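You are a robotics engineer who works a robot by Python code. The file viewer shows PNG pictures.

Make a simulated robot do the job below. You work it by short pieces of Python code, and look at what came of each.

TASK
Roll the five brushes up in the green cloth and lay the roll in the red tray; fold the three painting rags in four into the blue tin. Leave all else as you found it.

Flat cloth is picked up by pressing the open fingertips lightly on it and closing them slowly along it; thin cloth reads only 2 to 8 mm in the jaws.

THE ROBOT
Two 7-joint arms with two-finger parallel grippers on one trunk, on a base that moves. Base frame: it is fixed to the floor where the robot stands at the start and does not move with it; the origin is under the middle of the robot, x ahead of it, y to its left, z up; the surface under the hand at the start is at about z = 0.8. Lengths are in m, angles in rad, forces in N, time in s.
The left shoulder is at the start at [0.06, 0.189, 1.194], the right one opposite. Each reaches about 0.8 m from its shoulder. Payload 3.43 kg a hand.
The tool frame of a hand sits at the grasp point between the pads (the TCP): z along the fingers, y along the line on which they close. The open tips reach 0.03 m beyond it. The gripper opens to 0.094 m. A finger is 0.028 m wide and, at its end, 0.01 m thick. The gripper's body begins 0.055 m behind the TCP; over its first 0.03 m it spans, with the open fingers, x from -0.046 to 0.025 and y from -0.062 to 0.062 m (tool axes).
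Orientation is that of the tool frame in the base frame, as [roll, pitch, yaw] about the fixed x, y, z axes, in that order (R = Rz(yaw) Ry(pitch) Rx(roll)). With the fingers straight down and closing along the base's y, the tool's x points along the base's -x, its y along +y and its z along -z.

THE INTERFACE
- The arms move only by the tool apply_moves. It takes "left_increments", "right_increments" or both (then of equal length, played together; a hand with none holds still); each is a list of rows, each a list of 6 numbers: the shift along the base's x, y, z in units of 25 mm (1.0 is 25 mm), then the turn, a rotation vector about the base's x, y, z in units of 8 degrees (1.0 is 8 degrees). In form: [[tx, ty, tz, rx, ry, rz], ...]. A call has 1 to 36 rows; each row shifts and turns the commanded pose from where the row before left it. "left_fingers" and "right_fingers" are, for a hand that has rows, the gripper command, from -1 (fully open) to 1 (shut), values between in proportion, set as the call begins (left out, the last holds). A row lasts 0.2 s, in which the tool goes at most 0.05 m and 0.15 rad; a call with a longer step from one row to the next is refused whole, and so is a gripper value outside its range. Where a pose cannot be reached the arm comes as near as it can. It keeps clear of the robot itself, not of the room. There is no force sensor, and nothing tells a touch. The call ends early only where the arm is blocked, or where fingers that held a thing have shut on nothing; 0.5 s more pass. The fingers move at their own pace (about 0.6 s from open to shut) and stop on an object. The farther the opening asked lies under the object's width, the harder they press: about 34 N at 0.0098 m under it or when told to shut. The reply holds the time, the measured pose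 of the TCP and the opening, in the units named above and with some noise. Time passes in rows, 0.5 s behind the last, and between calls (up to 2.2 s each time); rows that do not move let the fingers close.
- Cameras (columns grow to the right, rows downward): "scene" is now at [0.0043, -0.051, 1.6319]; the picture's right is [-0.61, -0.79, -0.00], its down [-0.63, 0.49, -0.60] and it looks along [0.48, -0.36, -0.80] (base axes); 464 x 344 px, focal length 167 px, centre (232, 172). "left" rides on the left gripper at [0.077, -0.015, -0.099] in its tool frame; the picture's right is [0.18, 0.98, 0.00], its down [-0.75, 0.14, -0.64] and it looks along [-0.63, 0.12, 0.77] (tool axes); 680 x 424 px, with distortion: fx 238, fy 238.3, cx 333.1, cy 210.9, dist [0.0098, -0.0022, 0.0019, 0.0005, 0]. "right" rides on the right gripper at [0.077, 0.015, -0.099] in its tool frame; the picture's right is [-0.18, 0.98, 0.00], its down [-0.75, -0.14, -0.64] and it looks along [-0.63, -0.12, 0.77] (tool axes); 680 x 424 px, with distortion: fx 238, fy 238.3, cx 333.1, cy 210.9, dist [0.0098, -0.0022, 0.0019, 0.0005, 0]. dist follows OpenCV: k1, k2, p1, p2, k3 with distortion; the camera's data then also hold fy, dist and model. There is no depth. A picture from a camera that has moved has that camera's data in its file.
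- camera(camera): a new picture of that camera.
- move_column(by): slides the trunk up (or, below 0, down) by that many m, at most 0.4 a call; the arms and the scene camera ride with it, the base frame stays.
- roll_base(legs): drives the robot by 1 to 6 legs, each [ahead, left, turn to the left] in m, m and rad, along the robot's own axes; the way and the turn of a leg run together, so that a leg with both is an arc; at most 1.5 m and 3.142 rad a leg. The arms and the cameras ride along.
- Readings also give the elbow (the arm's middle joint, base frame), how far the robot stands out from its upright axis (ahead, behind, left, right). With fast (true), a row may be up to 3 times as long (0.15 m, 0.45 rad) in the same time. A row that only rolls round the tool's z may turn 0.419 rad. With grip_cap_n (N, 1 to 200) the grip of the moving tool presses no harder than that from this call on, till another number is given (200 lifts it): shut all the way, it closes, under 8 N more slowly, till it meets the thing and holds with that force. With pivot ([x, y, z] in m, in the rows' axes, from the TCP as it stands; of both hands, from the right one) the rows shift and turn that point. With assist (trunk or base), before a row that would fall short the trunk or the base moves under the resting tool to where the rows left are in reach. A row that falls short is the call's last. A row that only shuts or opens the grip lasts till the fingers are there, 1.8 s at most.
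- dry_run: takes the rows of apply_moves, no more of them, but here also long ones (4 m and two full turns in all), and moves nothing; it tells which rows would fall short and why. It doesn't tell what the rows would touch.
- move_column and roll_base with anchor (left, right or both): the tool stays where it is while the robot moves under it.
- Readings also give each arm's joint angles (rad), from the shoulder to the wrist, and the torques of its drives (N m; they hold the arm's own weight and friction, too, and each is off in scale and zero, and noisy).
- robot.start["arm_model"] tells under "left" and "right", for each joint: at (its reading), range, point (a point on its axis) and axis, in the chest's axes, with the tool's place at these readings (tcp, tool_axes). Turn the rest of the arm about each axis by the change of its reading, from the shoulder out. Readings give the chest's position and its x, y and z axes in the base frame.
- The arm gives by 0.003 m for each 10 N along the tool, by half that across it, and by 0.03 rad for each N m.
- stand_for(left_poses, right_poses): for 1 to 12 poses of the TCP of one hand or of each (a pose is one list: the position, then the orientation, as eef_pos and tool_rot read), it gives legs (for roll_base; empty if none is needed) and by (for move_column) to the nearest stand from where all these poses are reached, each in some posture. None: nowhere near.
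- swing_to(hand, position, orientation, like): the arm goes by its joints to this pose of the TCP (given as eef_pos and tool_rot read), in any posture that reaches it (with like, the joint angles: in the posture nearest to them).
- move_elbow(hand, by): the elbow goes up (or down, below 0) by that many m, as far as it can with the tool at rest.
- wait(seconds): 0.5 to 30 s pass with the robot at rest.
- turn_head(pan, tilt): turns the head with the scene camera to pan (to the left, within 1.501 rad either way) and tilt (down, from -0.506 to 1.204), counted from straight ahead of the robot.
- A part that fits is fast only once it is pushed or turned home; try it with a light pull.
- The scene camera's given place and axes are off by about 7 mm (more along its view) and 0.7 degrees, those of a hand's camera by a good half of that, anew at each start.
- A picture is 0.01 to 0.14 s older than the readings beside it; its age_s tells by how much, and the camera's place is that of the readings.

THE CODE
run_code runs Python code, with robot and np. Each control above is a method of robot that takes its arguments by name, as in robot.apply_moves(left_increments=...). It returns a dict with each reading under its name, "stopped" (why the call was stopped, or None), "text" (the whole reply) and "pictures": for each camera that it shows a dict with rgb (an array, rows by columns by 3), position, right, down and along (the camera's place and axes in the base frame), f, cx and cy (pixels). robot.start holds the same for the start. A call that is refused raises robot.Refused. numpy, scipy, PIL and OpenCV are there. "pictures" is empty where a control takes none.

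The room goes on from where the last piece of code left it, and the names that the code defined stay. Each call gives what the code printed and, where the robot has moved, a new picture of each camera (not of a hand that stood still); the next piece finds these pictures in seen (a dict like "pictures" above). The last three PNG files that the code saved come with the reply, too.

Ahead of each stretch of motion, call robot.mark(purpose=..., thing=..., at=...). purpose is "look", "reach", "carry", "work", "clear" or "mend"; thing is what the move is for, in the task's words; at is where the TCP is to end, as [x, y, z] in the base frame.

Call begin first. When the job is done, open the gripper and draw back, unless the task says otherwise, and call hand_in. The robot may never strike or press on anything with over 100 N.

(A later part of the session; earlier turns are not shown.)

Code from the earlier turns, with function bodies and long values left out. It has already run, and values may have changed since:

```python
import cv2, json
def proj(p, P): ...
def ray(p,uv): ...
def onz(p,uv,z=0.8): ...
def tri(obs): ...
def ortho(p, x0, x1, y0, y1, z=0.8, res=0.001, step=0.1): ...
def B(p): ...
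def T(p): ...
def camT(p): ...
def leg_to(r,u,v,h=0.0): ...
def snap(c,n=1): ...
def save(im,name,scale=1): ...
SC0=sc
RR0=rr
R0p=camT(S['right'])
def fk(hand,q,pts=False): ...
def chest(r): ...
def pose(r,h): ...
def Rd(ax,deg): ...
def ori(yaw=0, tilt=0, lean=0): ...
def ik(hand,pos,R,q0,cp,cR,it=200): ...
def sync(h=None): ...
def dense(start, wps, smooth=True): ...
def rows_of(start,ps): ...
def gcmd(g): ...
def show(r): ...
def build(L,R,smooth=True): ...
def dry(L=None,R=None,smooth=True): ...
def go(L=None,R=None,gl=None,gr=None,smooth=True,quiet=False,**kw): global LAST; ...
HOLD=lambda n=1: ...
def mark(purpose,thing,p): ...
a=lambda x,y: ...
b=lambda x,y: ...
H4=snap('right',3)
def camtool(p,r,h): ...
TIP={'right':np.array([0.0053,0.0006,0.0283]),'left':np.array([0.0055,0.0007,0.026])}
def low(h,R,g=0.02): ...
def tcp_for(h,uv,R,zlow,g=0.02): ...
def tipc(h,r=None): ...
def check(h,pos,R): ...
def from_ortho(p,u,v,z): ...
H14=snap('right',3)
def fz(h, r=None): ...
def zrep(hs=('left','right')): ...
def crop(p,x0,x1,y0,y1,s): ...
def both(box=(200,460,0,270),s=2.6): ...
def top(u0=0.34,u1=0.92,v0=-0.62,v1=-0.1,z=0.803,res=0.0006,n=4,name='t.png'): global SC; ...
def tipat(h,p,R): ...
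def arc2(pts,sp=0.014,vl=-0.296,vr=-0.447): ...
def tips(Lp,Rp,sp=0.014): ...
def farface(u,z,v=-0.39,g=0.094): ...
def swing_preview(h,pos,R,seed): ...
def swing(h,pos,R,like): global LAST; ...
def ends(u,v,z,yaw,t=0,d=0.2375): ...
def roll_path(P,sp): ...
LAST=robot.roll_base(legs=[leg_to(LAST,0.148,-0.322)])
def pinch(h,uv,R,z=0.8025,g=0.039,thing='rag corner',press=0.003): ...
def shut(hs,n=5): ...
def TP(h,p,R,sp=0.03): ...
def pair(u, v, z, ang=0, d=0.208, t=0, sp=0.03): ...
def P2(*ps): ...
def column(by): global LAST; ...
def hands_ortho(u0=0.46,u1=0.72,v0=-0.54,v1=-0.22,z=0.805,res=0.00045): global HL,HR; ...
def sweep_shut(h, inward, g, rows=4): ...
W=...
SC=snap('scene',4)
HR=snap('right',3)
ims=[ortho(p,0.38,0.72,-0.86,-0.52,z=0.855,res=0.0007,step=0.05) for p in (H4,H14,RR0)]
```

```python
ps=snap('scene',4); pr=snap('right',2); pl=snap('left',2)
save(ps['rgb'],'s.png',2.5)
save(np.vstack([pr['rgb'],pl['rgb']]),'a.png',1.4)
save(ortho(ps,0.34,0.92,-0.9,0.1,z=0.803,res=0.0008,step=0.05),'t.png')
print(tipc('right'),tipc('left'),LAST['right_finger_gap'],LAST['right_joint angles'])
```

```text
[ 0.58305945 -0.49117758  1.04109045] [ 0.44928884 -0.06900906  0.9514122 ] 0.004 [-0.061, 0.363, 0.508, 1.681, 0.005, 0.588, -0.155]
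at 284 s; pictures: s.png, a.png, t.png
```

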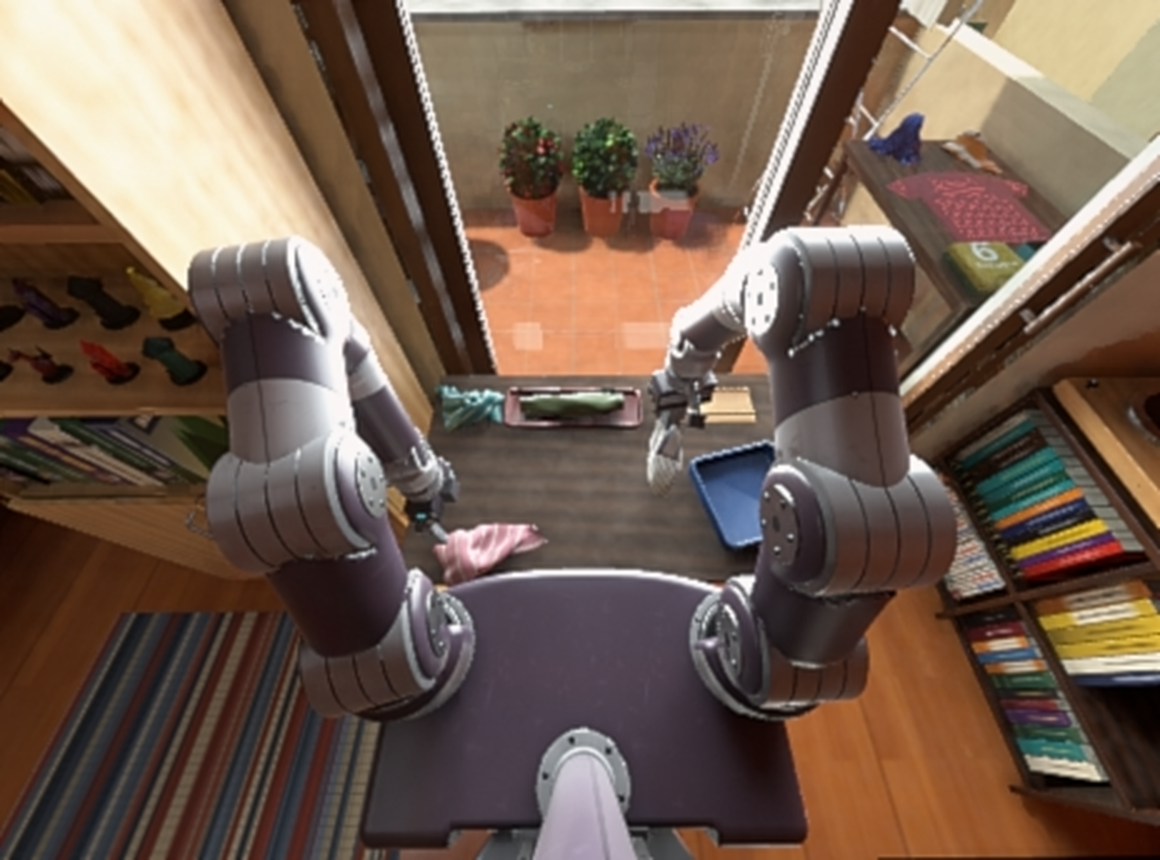

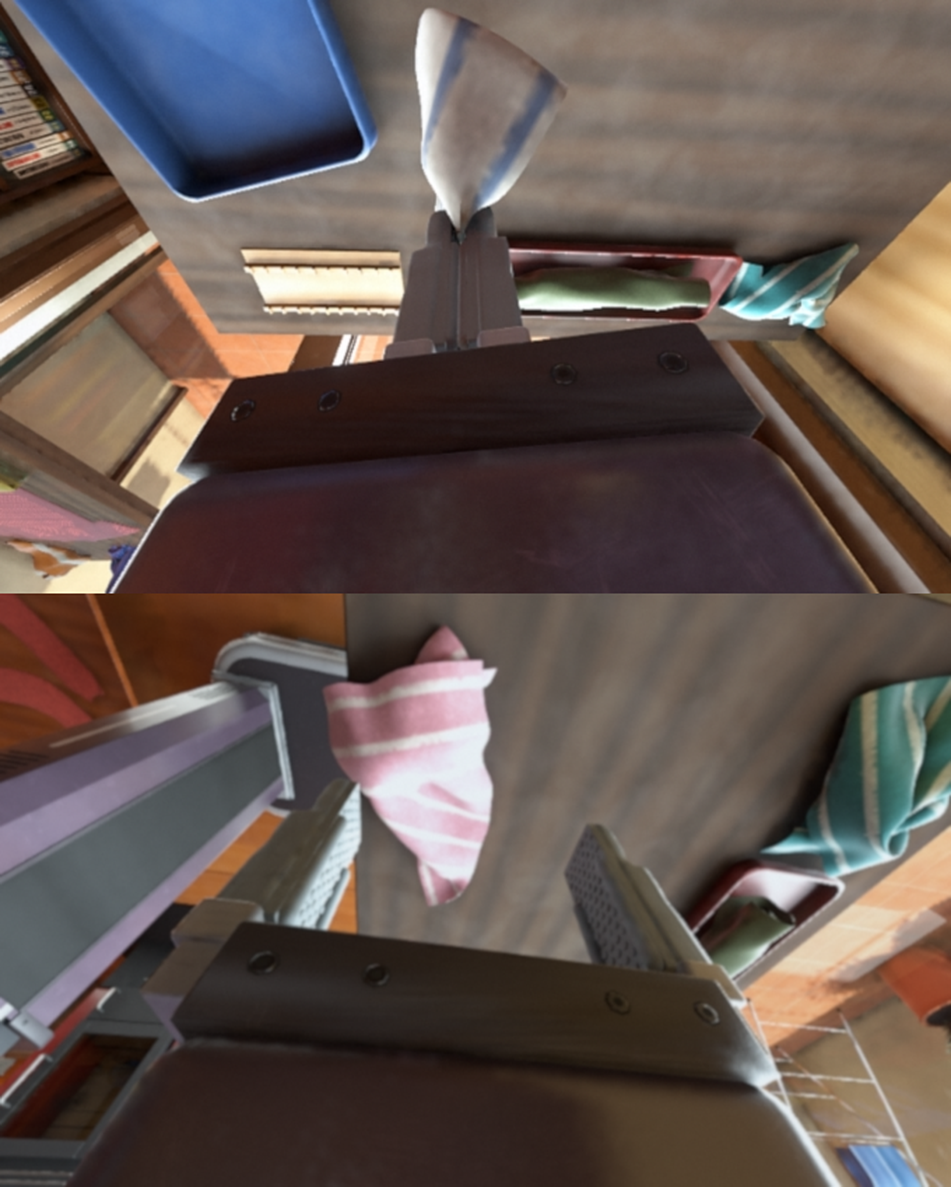

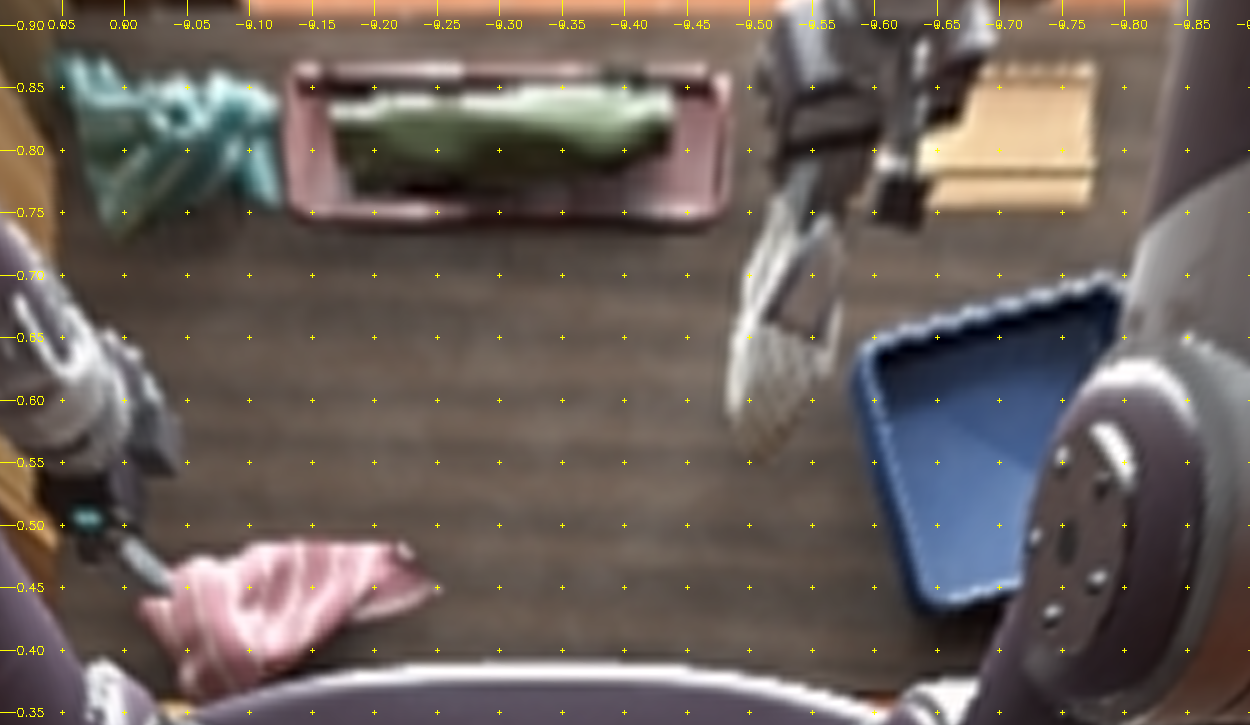

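```python
TC=np.array([0.535,-0.697]); TA=np.array([np.sin(np.radians(14)),-np.cos(np.radians(14))]); TB=np.array([np.cos(np.radians(14)),np.sin(np.radians(14))])
def tin(s,b,z): 
    q=TC+s*TA+b*TB; return (q[0],q[1],z)
def untin(p):
    d=np.asarray(p)[:2]-TC; return np.round([d@TA,d@TB],4)
R14=ori(14)
W=[TP('right',tin(-0.12,0.015,1.05),R14,0.025),TP('right',tin(-0.07,0,1.025),R14,0.018),TP('right',tin(-0.052,0,1.0),R14,0.012),
   TP('right',tin(-0.012,0,0.962),R14,0.016),TP('right',tin(0.03,0,0.925),R14,0.016),TP('right',tin(0.068,0,0.89),R14,0.014)]
dry(R=W)
mark("work","white rag: lay first half in the tin",W[-1][0])
go(R=W)
def tin_ortho(p,z=0.806,res=0.0004,half=0.13,step=0.02):
    bs=np.arange(half,-half,-res); ss=np.arange(-half,half,res)
    Bq,S=np.meshgrid(bs,ss,indexing='ij')
    P=np.stack([TC[0]+S*TA[0]+Bq*TB[0],TC[1]+S*TA[1]+Bq*TB[1],np.full_like(S,z)],-1)
    uv=np.nan_to_num(proj(p,P),nan=-100).astype(np.float32)
    im=cv2.remap(p['rgb'],uv[...,0],uv[...,1],cv2.INTER_CUBIC)
    for a in np.arange(-0.12,0.121,step):
        r=int((half-a)/res); c=int((a+half)/res)
        cv2.putText(im,'%.2f'%a,(0,r+4),0,0.35,(255,255,0),1); cv2.putText(im,'%.2f'%a,(c-14,10),0,0.35,(255,255,0),1)
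        for b in np.arange(-0.12,0.121,step):
            cv2.drawMarker(im,(int((b+half)/res),r),(255,255,0),0,4,1)
    return im
pr=snap('right',3); ps=snap('scene',3)
save(np.hstack([tin_ortho(pr),tin_ortho(ps)]),'a.png')
print(untin(tipc('right')),tipc('right'))
```

```text
25 every row is in reach
t=290.4 stop=None
 left p=[ 0.4487 -0.0754  0.9772] err=[-0.6  0.1  1.2] rot_err=0.004 gap=0.0940 q=[ 0.25  0.56  0.39  2.27  0.01 -0.09 -1.83]
 right p=[ 0.5552 -0.764   0.919 ] err=[-1.5 -1.7  0.7] rot_err=0.004 gap=0.0040 q=[ 0.62  0.85  0.54  1.32 -0.    0.44 -0.86]
[ 0.0692 -0.0019] [ 0.54989175 -0.76465291  0.89071102]
at 290 s; pictures: scene, right, a.png
```

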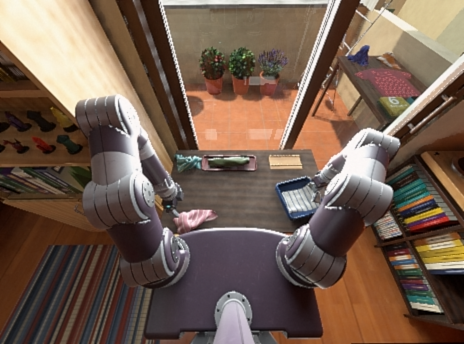

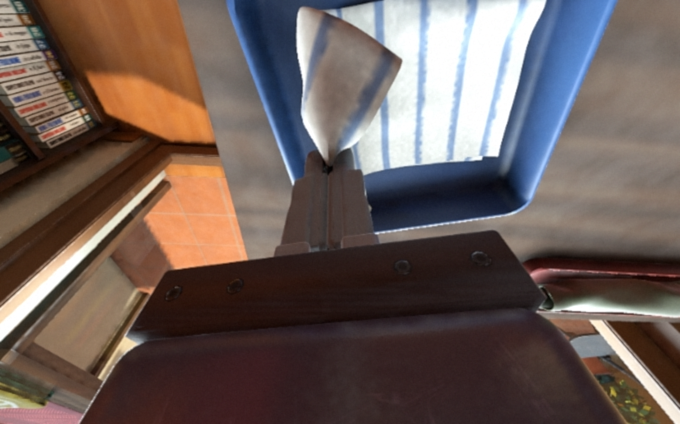

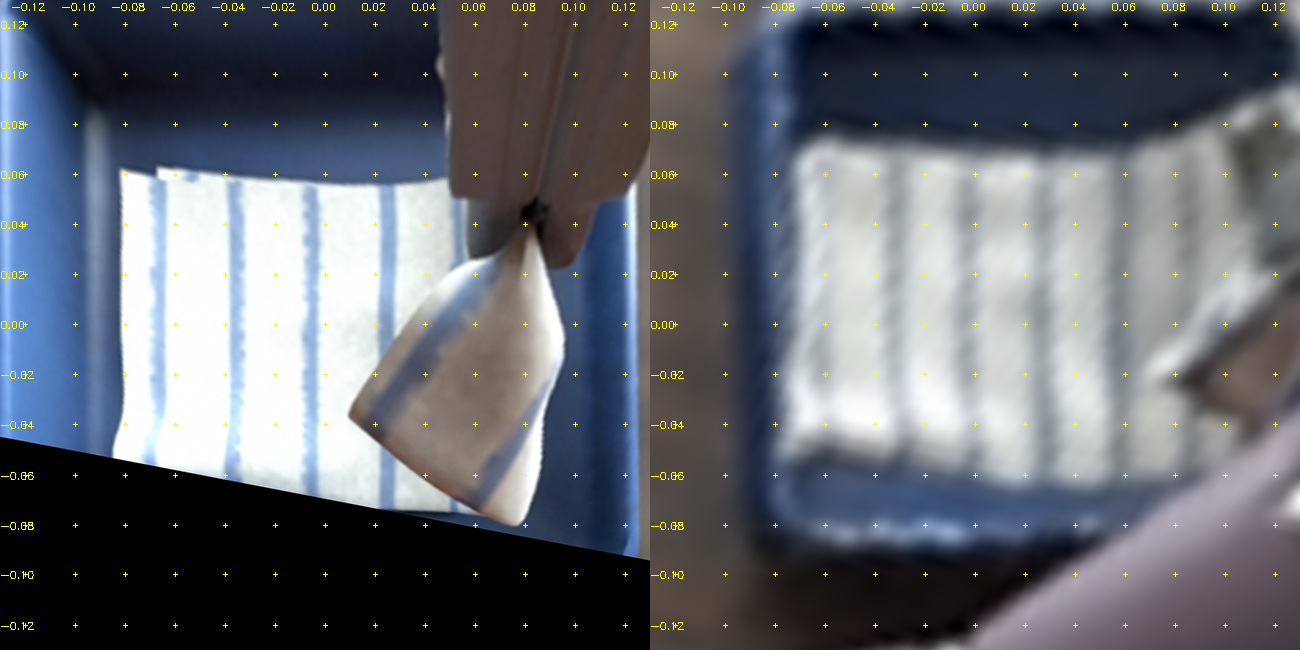

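```python
W=[TP('right',tin(0.032,0,0.886),R14,0.016),TP('right',tin(0.0,0,0.871),R14,0.016),TP('right',tin(-0.022,0,0.85),R14,0.014),TP('right',tin(-0.029,0,0.832),R14,0.01),TP('right',tin(-0.028,0,0.817),R14,0.006)]
mark("work","white rag: second fold in the tin",W[-1][0])
go(R=W); zrep(['right'])
pr=snap('right',3); ps=snap('scene',3)
save(np.hstack([tin_ortho(pr,z=0.81),tin_ortho(ps,z=0.81)]),'a.png')
save(pr['rgb'],'b.png',2)
print(untin(tipc('right')),tipc('right'))
```

```text
t=293.6 stop=None
 left p=[ 0.4487 -0.0751  0.9771] err=[-0.6  0.4  1.1] rot_err=0.003 gap=0.0940 q=[ 0.25  0.56  0.39  2.27  0.01 -0.09 -1.83]
 right p=[ 0.5319 -0.6704  0.8458] err=[-1.7 -1.3  0.5] rot_err=0.002 gap=0.0040 q=[ 0.45  0.91  0.69  1.38  0.01  0.16 -0.7 ]
right low cmd 0.8170 meas 0.8175 (array([-0.36, -0.24, -0.08]), array([-13.38,  -6.96,  -1.27]))
[-0.0272 -0.0019] [ 0.52655469 -0.67106027  0.81750099]
at 294 s; pictures: scene, right, a.png, b.png
```

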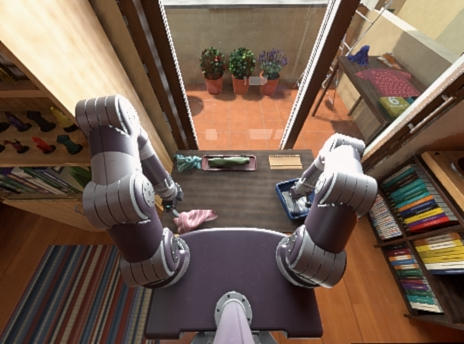

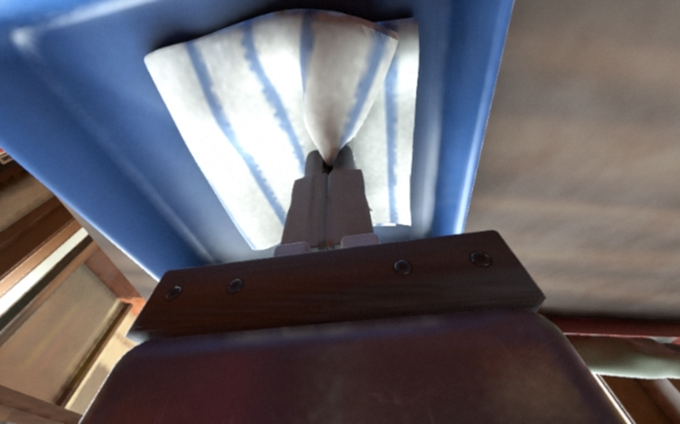

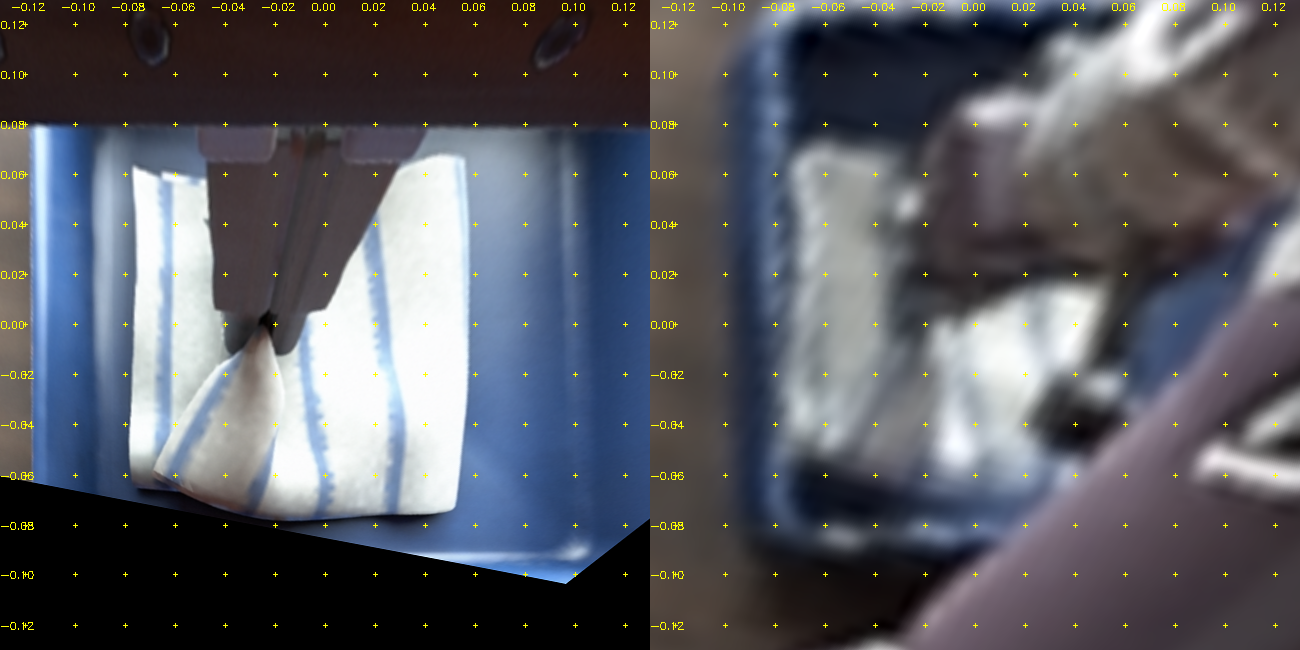

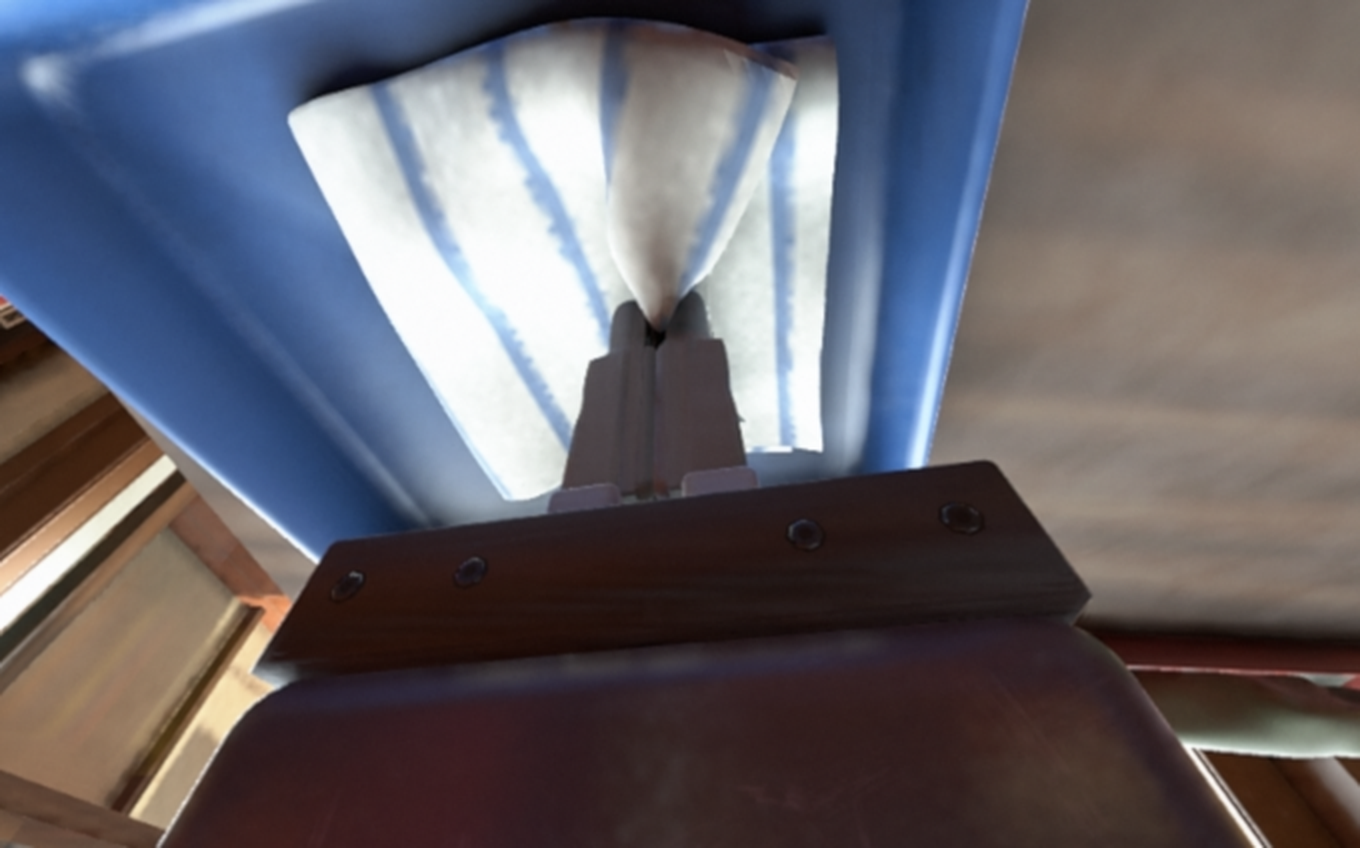

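```python
mark("clear","white rag: let go in the tin",tipat('right',tin(-0.046,0,0.812),R14))
go(R=[TP('right',tin(-0.028,0,0.811),R14,0.004)],quiet=True); zrep(['right'])
```

```text
right low cmd 0.8110 meas 0.8128 (array([-0.36, -0.23, -0.08]), array([-12.31,  -6.96,  -1.39]))
at 294 s; pictures: scene, right
```

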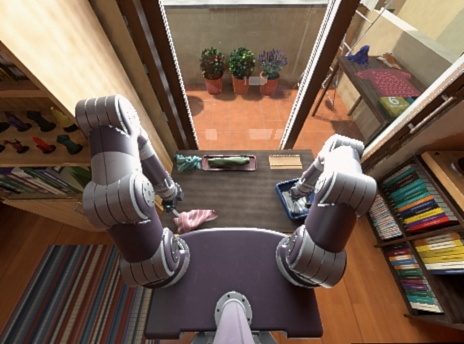

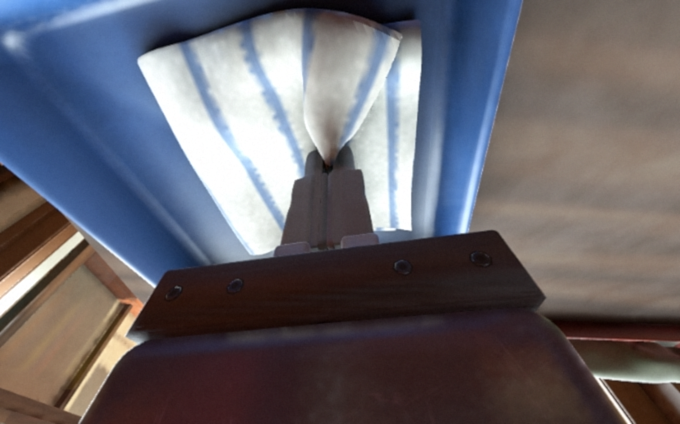

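```python
for g,s in ((0.017,-0.0345),(0.030,-0.041),(0.042,-0.047)):
    go(R=[TP('right',tin(s,0,0.8115),R14,1)],gr=g,quiet=True,smooth=False)
    print(LAST['right_finger_gap'],untin(tipc('right')),tipc('right')[2])
pr=snap('right',2); save(pr['rgb'],'b.png',2); save(tin_ortho(pr,z=0.812),'a.png')
```

```text
0.0169 [-0.034  -0.0016] 0.812711648074792
0.0299 [-0.0405 -0.0019] 0.8131116480747921
0.0421 [-0.0463 -0.002 ] 0.8131224178190936
at 297 s; pictures: scene, right, b.png, a.png
```

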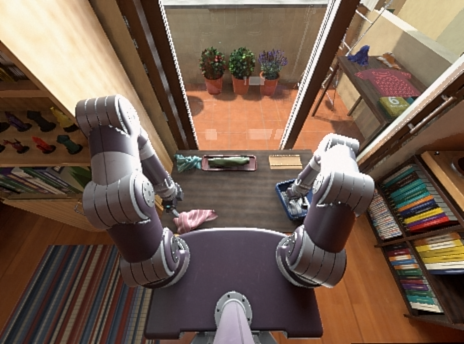

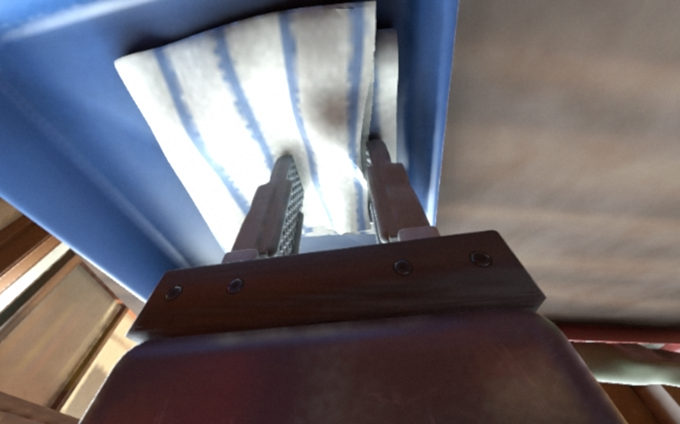

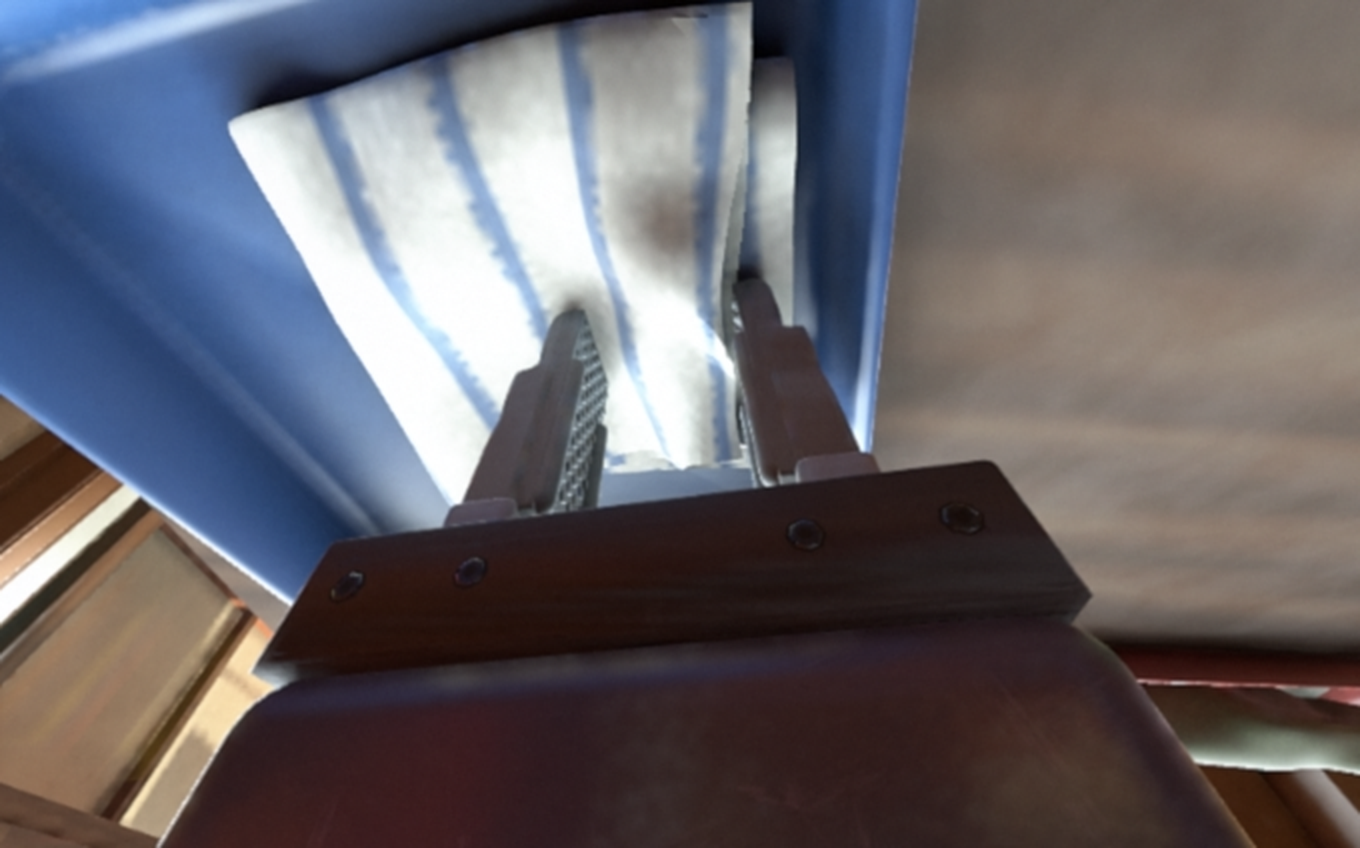

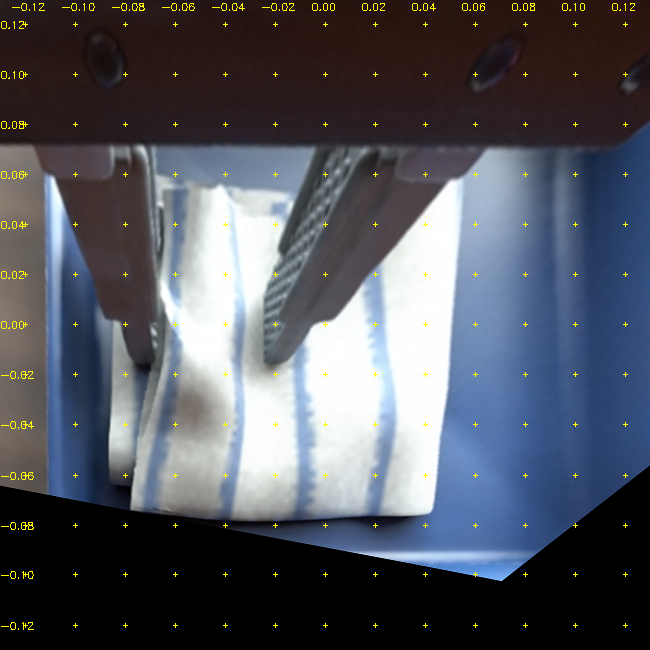

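```python
W=[TP('right',tin(-0.046,0,0.835),R14,0.012),TP('right',tin(-0.05,-0.01,0.88),R14,0.025),TP('right',tin(-0.075,-0.03,0.93),R14,0.03)]
mark("clear","white rag",W[-1][0]); go(R=W)
pr=snap('right',3); save(pr['rgb'],'b.png',2); save(tin_ortho(pr,z=0.812),'a.png')
pl=snap('left',4); save(ortho(pl,0.32,0.52,-0.28,0.03,z=0.81,res=0.0003,step=0.02),'c.png')
```

```text
t=298.8 stop=None
 left p=[ 0.4489 -0.075   0.977 ] err=[-0.4  0.5  1. ] rot_err=0.003 gap=0.0940 q=[ 0.25  0.56  0.39  2.27  0.02 -0.08 -1.83]
 right p=[ 0.4917 -0.6317  0.9591] err=[-1.3 -0.9  0.8] rot_err=0.001 gap=0.0421 q=[ 0.39  0.45  0.74  1.79 -0.    0.16 -0.64]
at 299 s; pictures: scene, right, b.png, a.png, c.png
```

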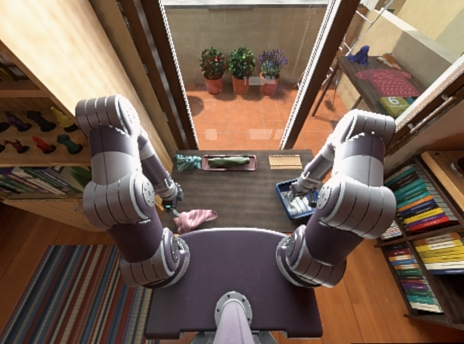

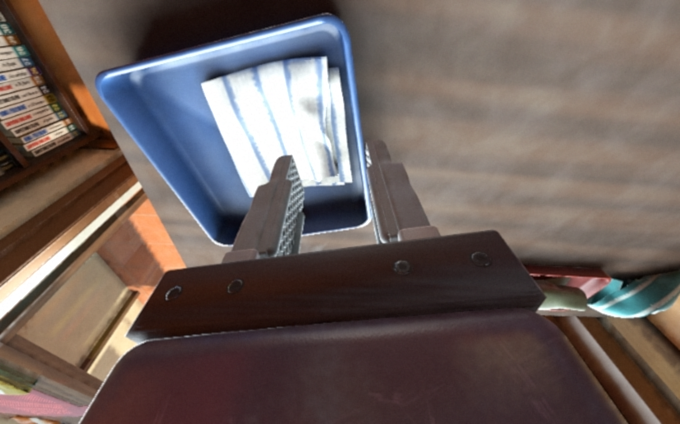

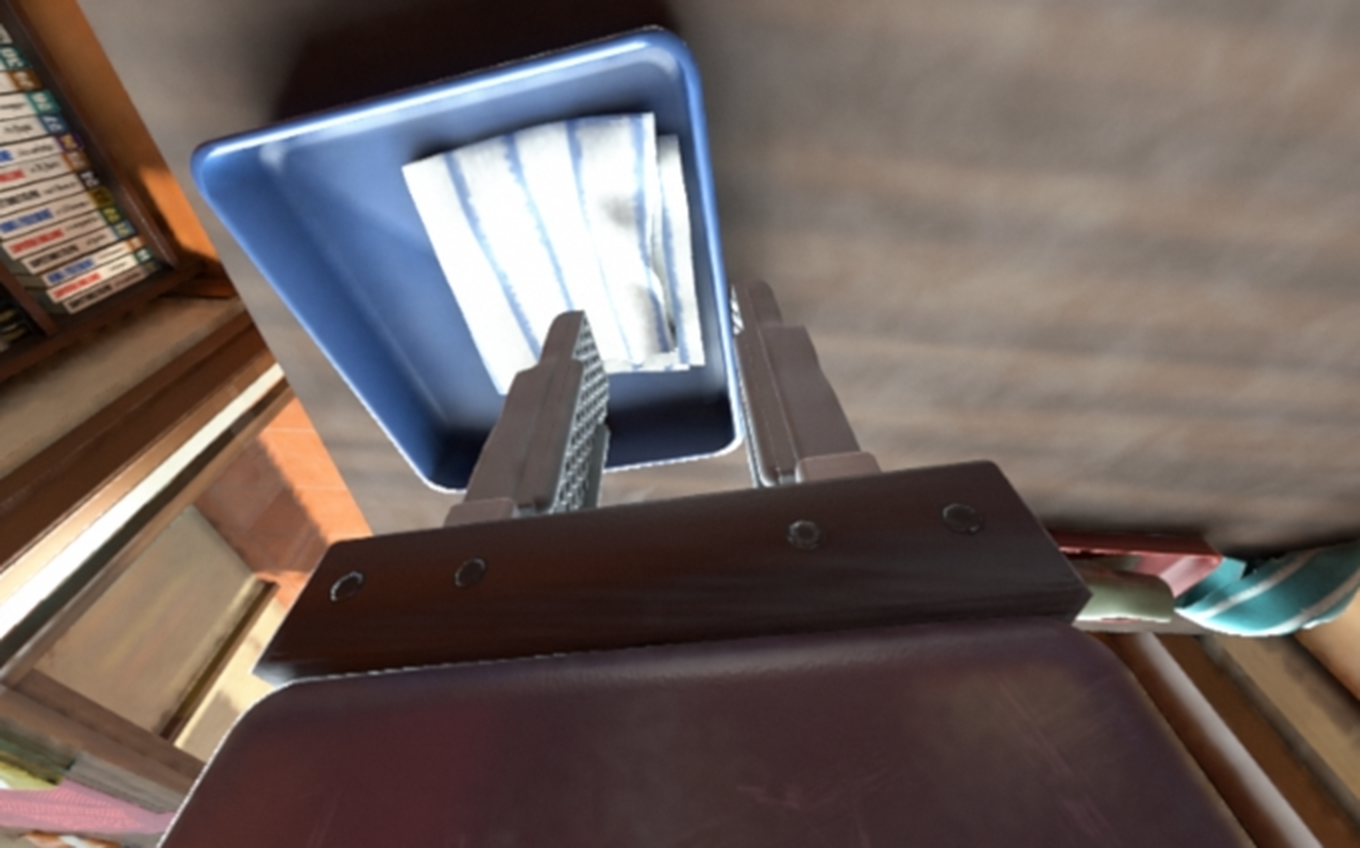

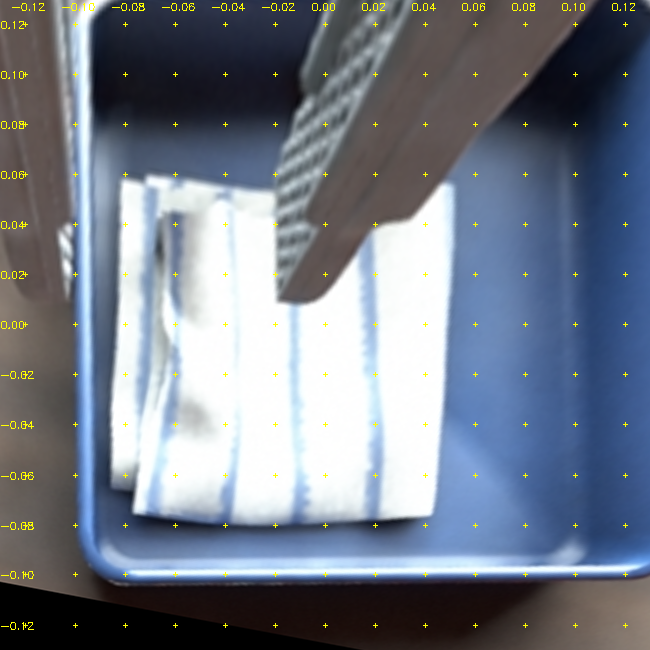

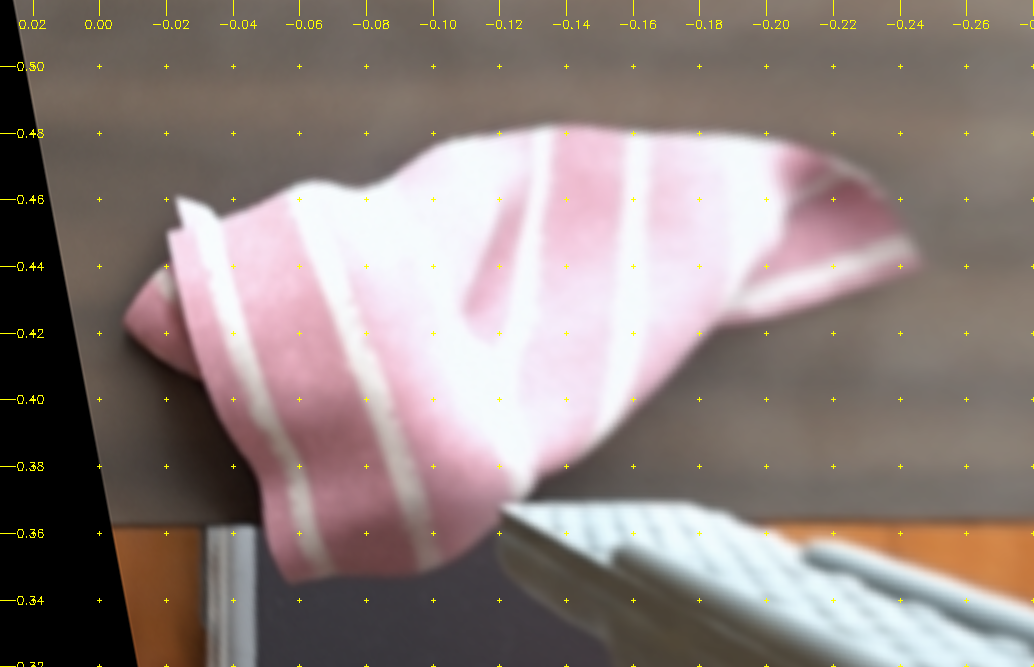

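```python
pl=snap('left',6); ps=snap('scene',6)
save(crop(pl,215,375,10,235,5),'a.png')
save(crop(ps,165,230,198,242,16),'b.png')
print(pl['position'],ps['position'])
```

```text
[0.43497013 0.00174186 1.0765    ] [ 0.1639303  -0.32506804  1.6886    ]
at 299 s; pictures: a.png, b.png
```

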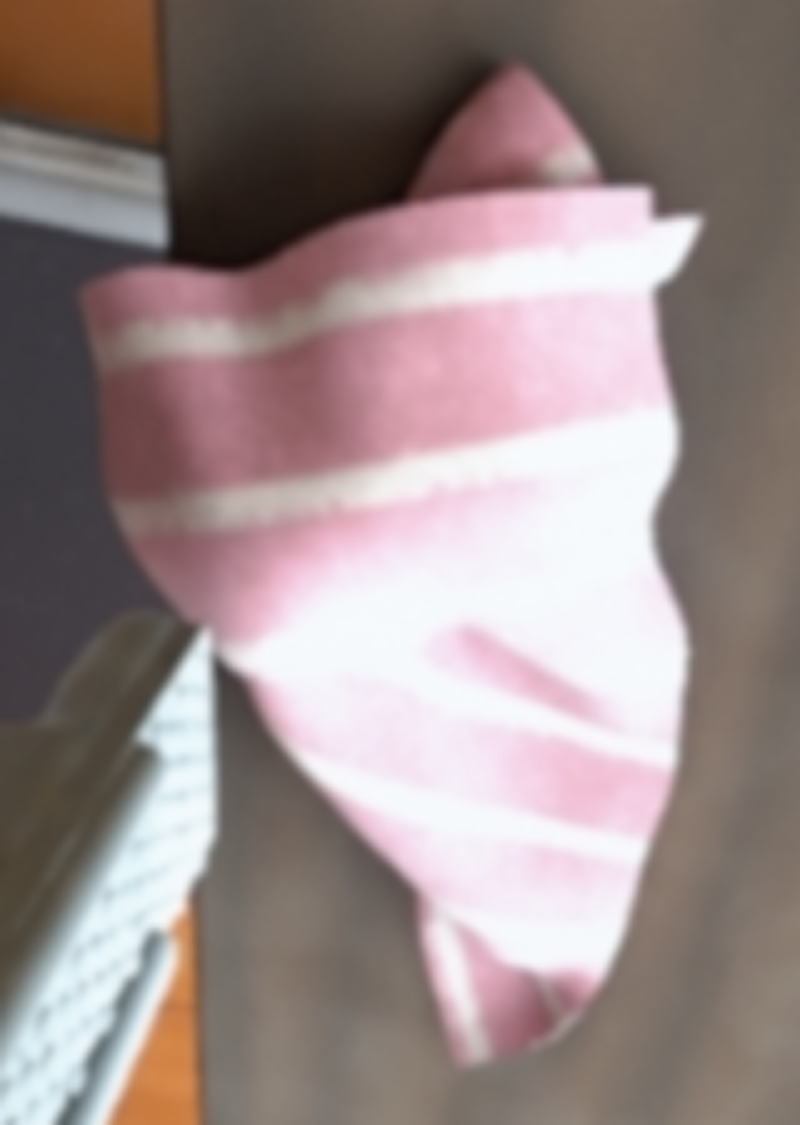

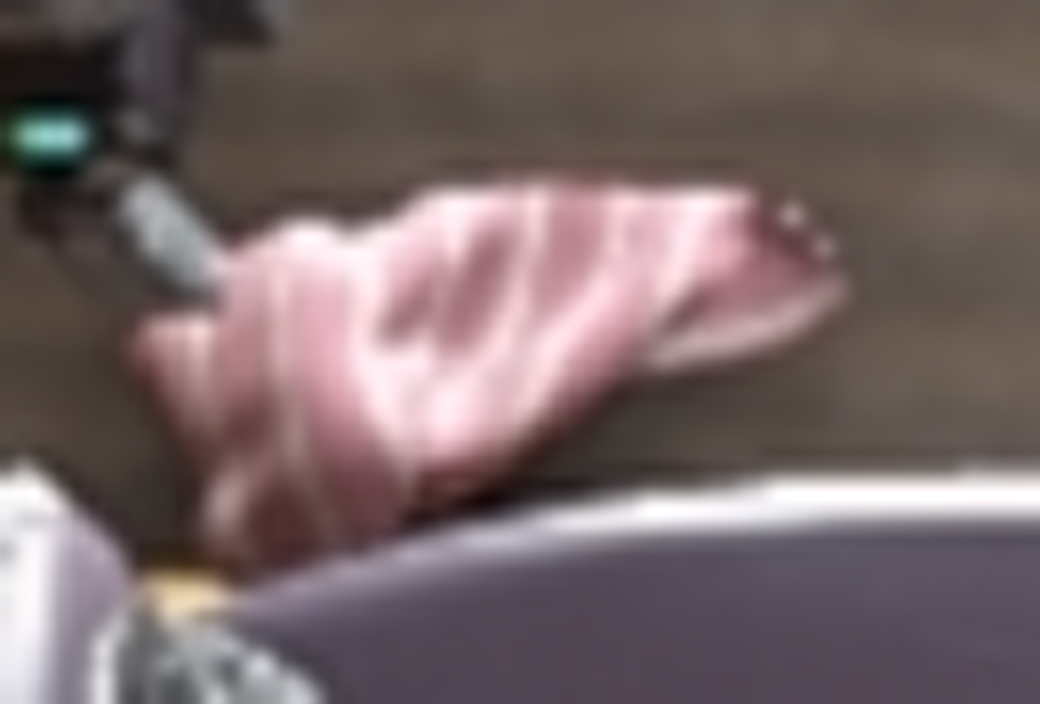

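```python
def c2p(x,y,x0,y0,s): return np.array([(x+0.5)/s-0.5+x0,(y+0.5)/s-0.5+y0])
for n,a,b in (('B',(462,1066),(848,290)),('D',(517,65),(135,345)),('curl',(545,1040),(825,245)),('s2',(675,440),(295,228)),('s5',(680,760),(540,185))):
    X,e=tri([(pl,c2p(*a,215,10,5)),(ps,c2p(*b,165,198,16))]); print(n,np.round(X,3),e)
PL0=pl
RL=ori(-90); RR=ori(90)
WL=[TP('left',(0.43,-0.05,0.885),RL,0.012)]
WR=[TP('right',(0.46,-0.42,0.93),ori(60),0.04),TP('right',(0.45,-0.255,0.885),RR,0.035)]
print(check('left',*WL[0][:2]),check('left',tipat('left',(0.425,-0.042,0.805),RL),RL),check('right',*WR[1][:2]),check('right',tipat('right',(0.44,-0.23,0.805),RR),RR))
dry(L=WL,R=WR)
```

```text
B [ 0.445 -0.248  0.81 ] [array([1.9, 1.1]), array([-0.2,  0.6])]
D [ 0.427 -0.01   0.809] [array([3.5, 5.4]), array([-0.7,  0.7])]
curl [ 0.466 -0.239  0.801] [array([0.3, 0.1]), array([-0. ,  0.1])]
s2 [ 0.466 -0.061  0.815] [array([1.6, 1.3]), array([-0.2,  0.4])]
s5 [ 0.487 -0.139  0.8  ] [array([1.2, 0.7]), array([-0.1,  0.3])]
(array([ 0.35,  0.77,  0.49,  2.15,  0.  , -0.27, -1.92]), np.float64(0.0002)) (array([ 0.39,  1.03,  0.54,  1.93,  0.  , -0.36, -1.96]), np.float64(0.0)) (array([-0.83,  0.69,  0.69,  1.54,  0.  ,  0.22, -0.75]), np.float64(0.0)) (array([-0.89,  0.97,  0.69,  1.3 , -0.  ,  0.18, -0.68]), np.float64(0.0002))
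12 every row is in reach
at 299 s; pictures: scene
```

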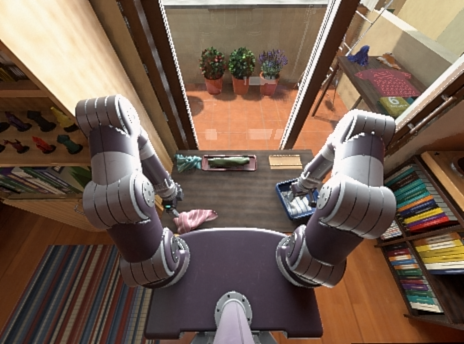

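```python
WL=[TP('left',(0.43,-0.05,0.875),RL,10)]
WR=[TP('right',(0.46,-0.42,0.925),ori(60),0.04),TP('right',(0.45,-0.245,0.875),RR,0.035)]
mark("reach","pink rag corners",WR[-1][0])
go(L=WL,R=WR,gl=0.039,gr=0.039)
HL=snap('left',4); HR=snap('right',4)
save(np.hstack([crop(HL,180,460,0,270,2.6),crop(HR,200,480,0,270,2.6)]),'b.png')
save(np.vstack([ortho(HL,0.33,0.51,-0.28,0.03,z=0.81,res=0.0003,step=0.02),ortho(HR,0.33,0.51,-0.28,0.03,z=0.81,res=0.0003,step=0.02)]),'c.png')
```

```text
t=302.6 stop=None
 left p=[ 0.4292 -0.0555  0.9022] err=[-0.1 -0.   1.2] rot_err=0.008 gap=0.0389 q=[ 0.35  0.78  0.5   2.13 -0.   -0.28 -1.91]
 right p=[ 0.4493 -0.2411  0.9045] err=[-1.3 -1.4  1.2] rot_err=0.005 gap=0.0389 q=[-0.85  0.72  0.69  1.5  -0.01  0.24 -0.72]
at 303 s; pictures: scene, right, left, b.png, c.png
```

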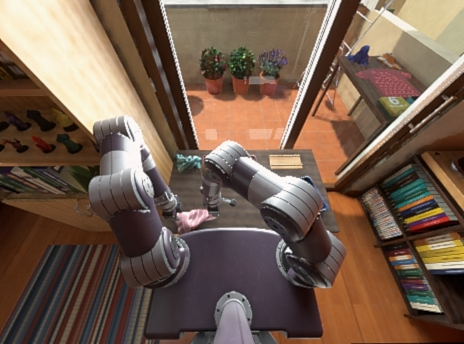

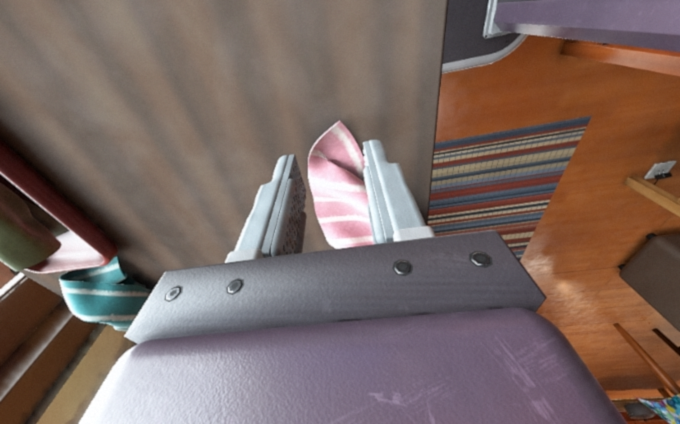

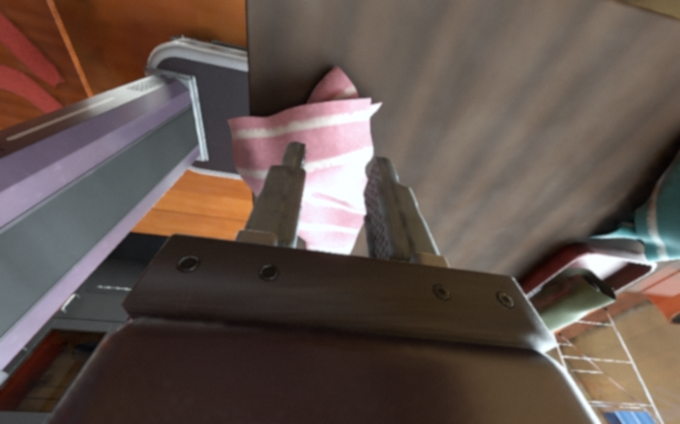

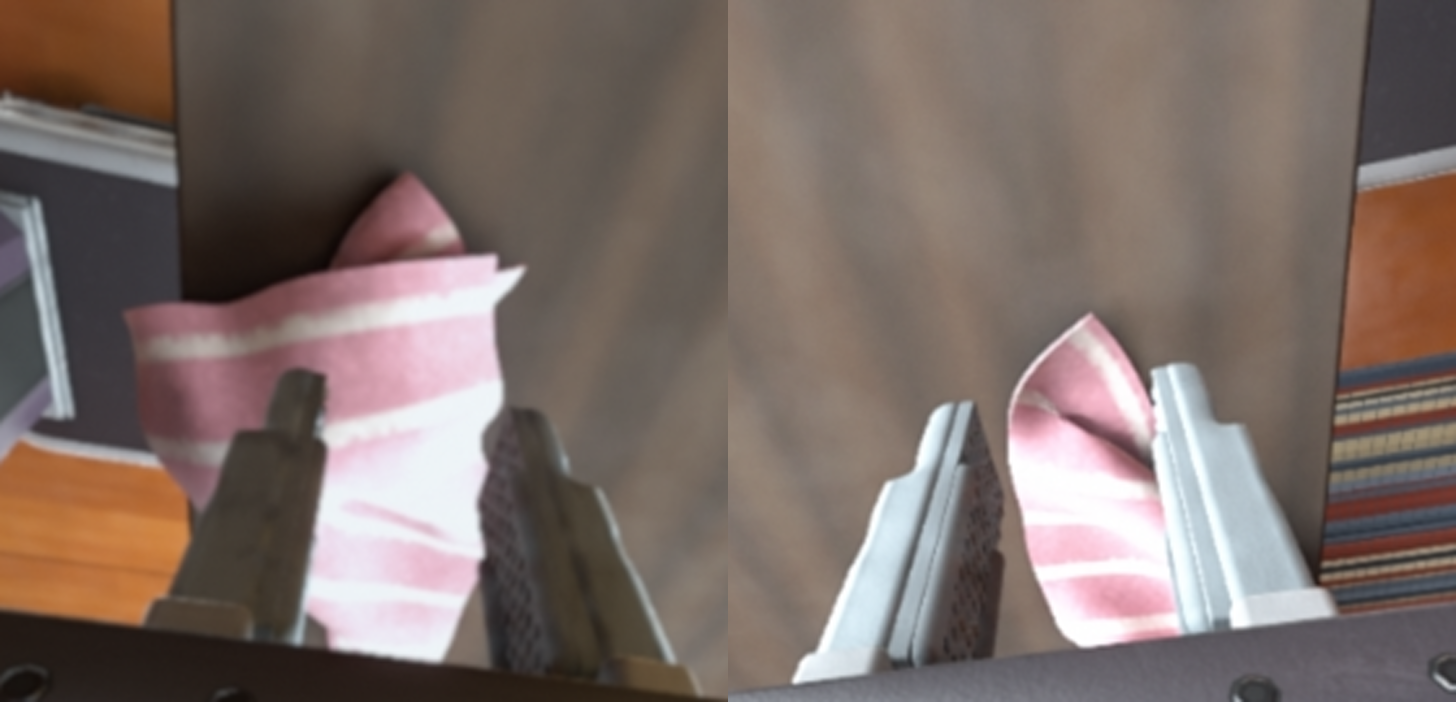

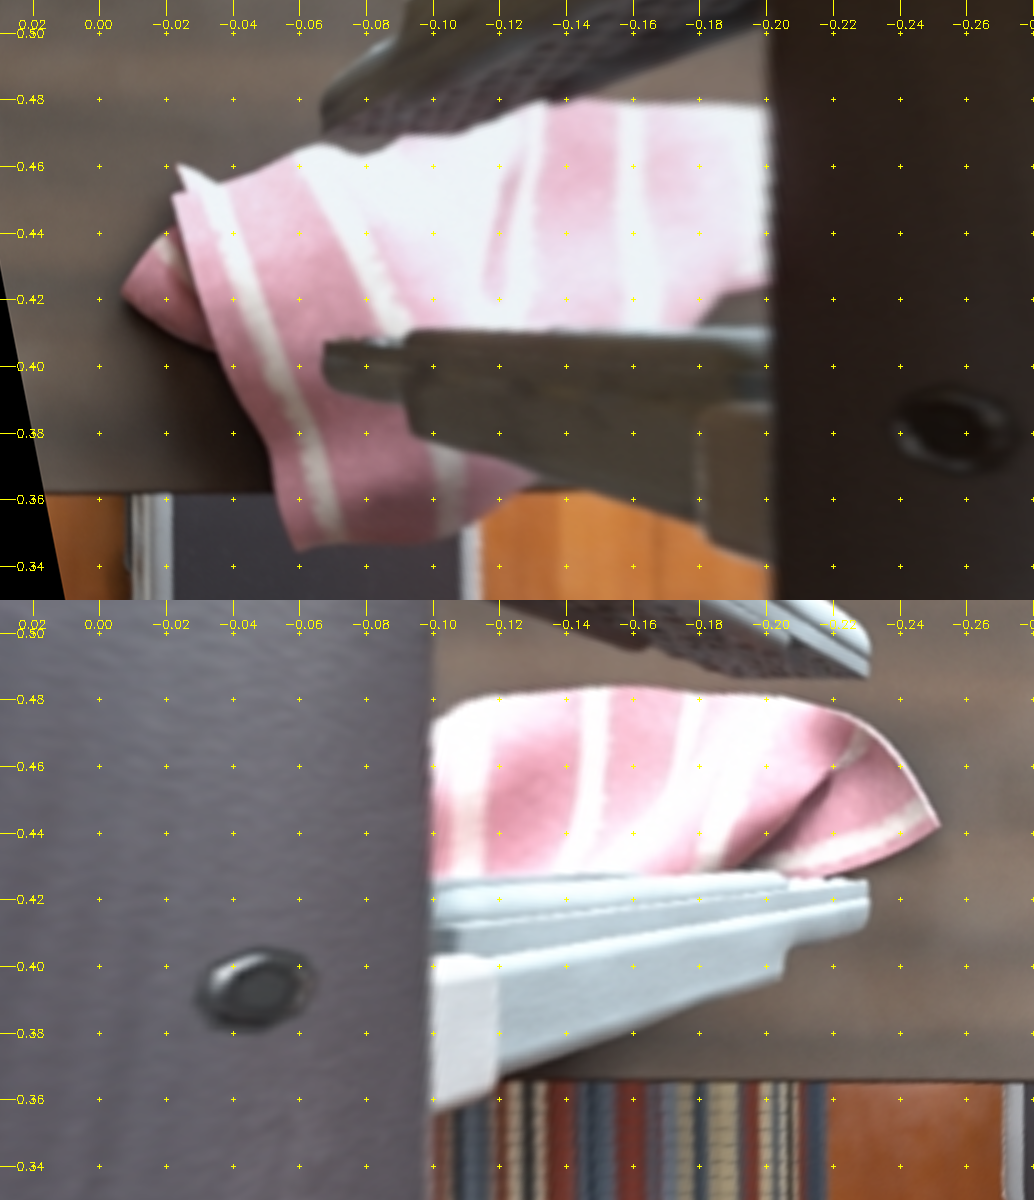

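```python
for n,a,b in (('A',(652,187),(497,255)),('C',(703,216),(526,266)),('D',(517,63),(408,172)),('near',(80,290),(124,310)),('s2far',(672,410),(502,380))):
    X,e=tri([(PL0,c2p(*a,215,10,5)),(HL,c2p(*b,180,0,2.6))]); print(n,np.round(X,4),e)
X,e=tri([(PL0,c2p(462,1066,215,10,5)),(HR,c2p(1091-728,313,200,0,2.6))]); print('B',np.round(X,4),e)
save(np.hstack([crop(HL,300,400,55,165,7),crop(HR,290,390,105,215,7)]),'b.png')
```

```text
A [ 0.4501 -0.0192  0.8197] [array([-0.1,  0.1]), array([ 0.2, -0.1])]
C [ 0.461  -0.0226  0.8103] [array([-0.1,  0.1]), array([ 0.2, -0.1])]
D [ 0.4231 -0.0072  0.8025] [array([-0.2,  0.2]), array([ 0.4, -0.2])]
near [ 0.3484 -0.0544  0.8191] [array([-0., -0.]), array([0.1, 0. ])]
s2far [ 0.462  -0.054   0.8196] [array([ 0.1, -0.1]), array([-0.1,  0. ])]
B [ 0.4421 -0.2502  0.8053] [array([0.2, 0. ]), array([ 0.4, -0.1])]
at 303 s; pictures: b.png
```

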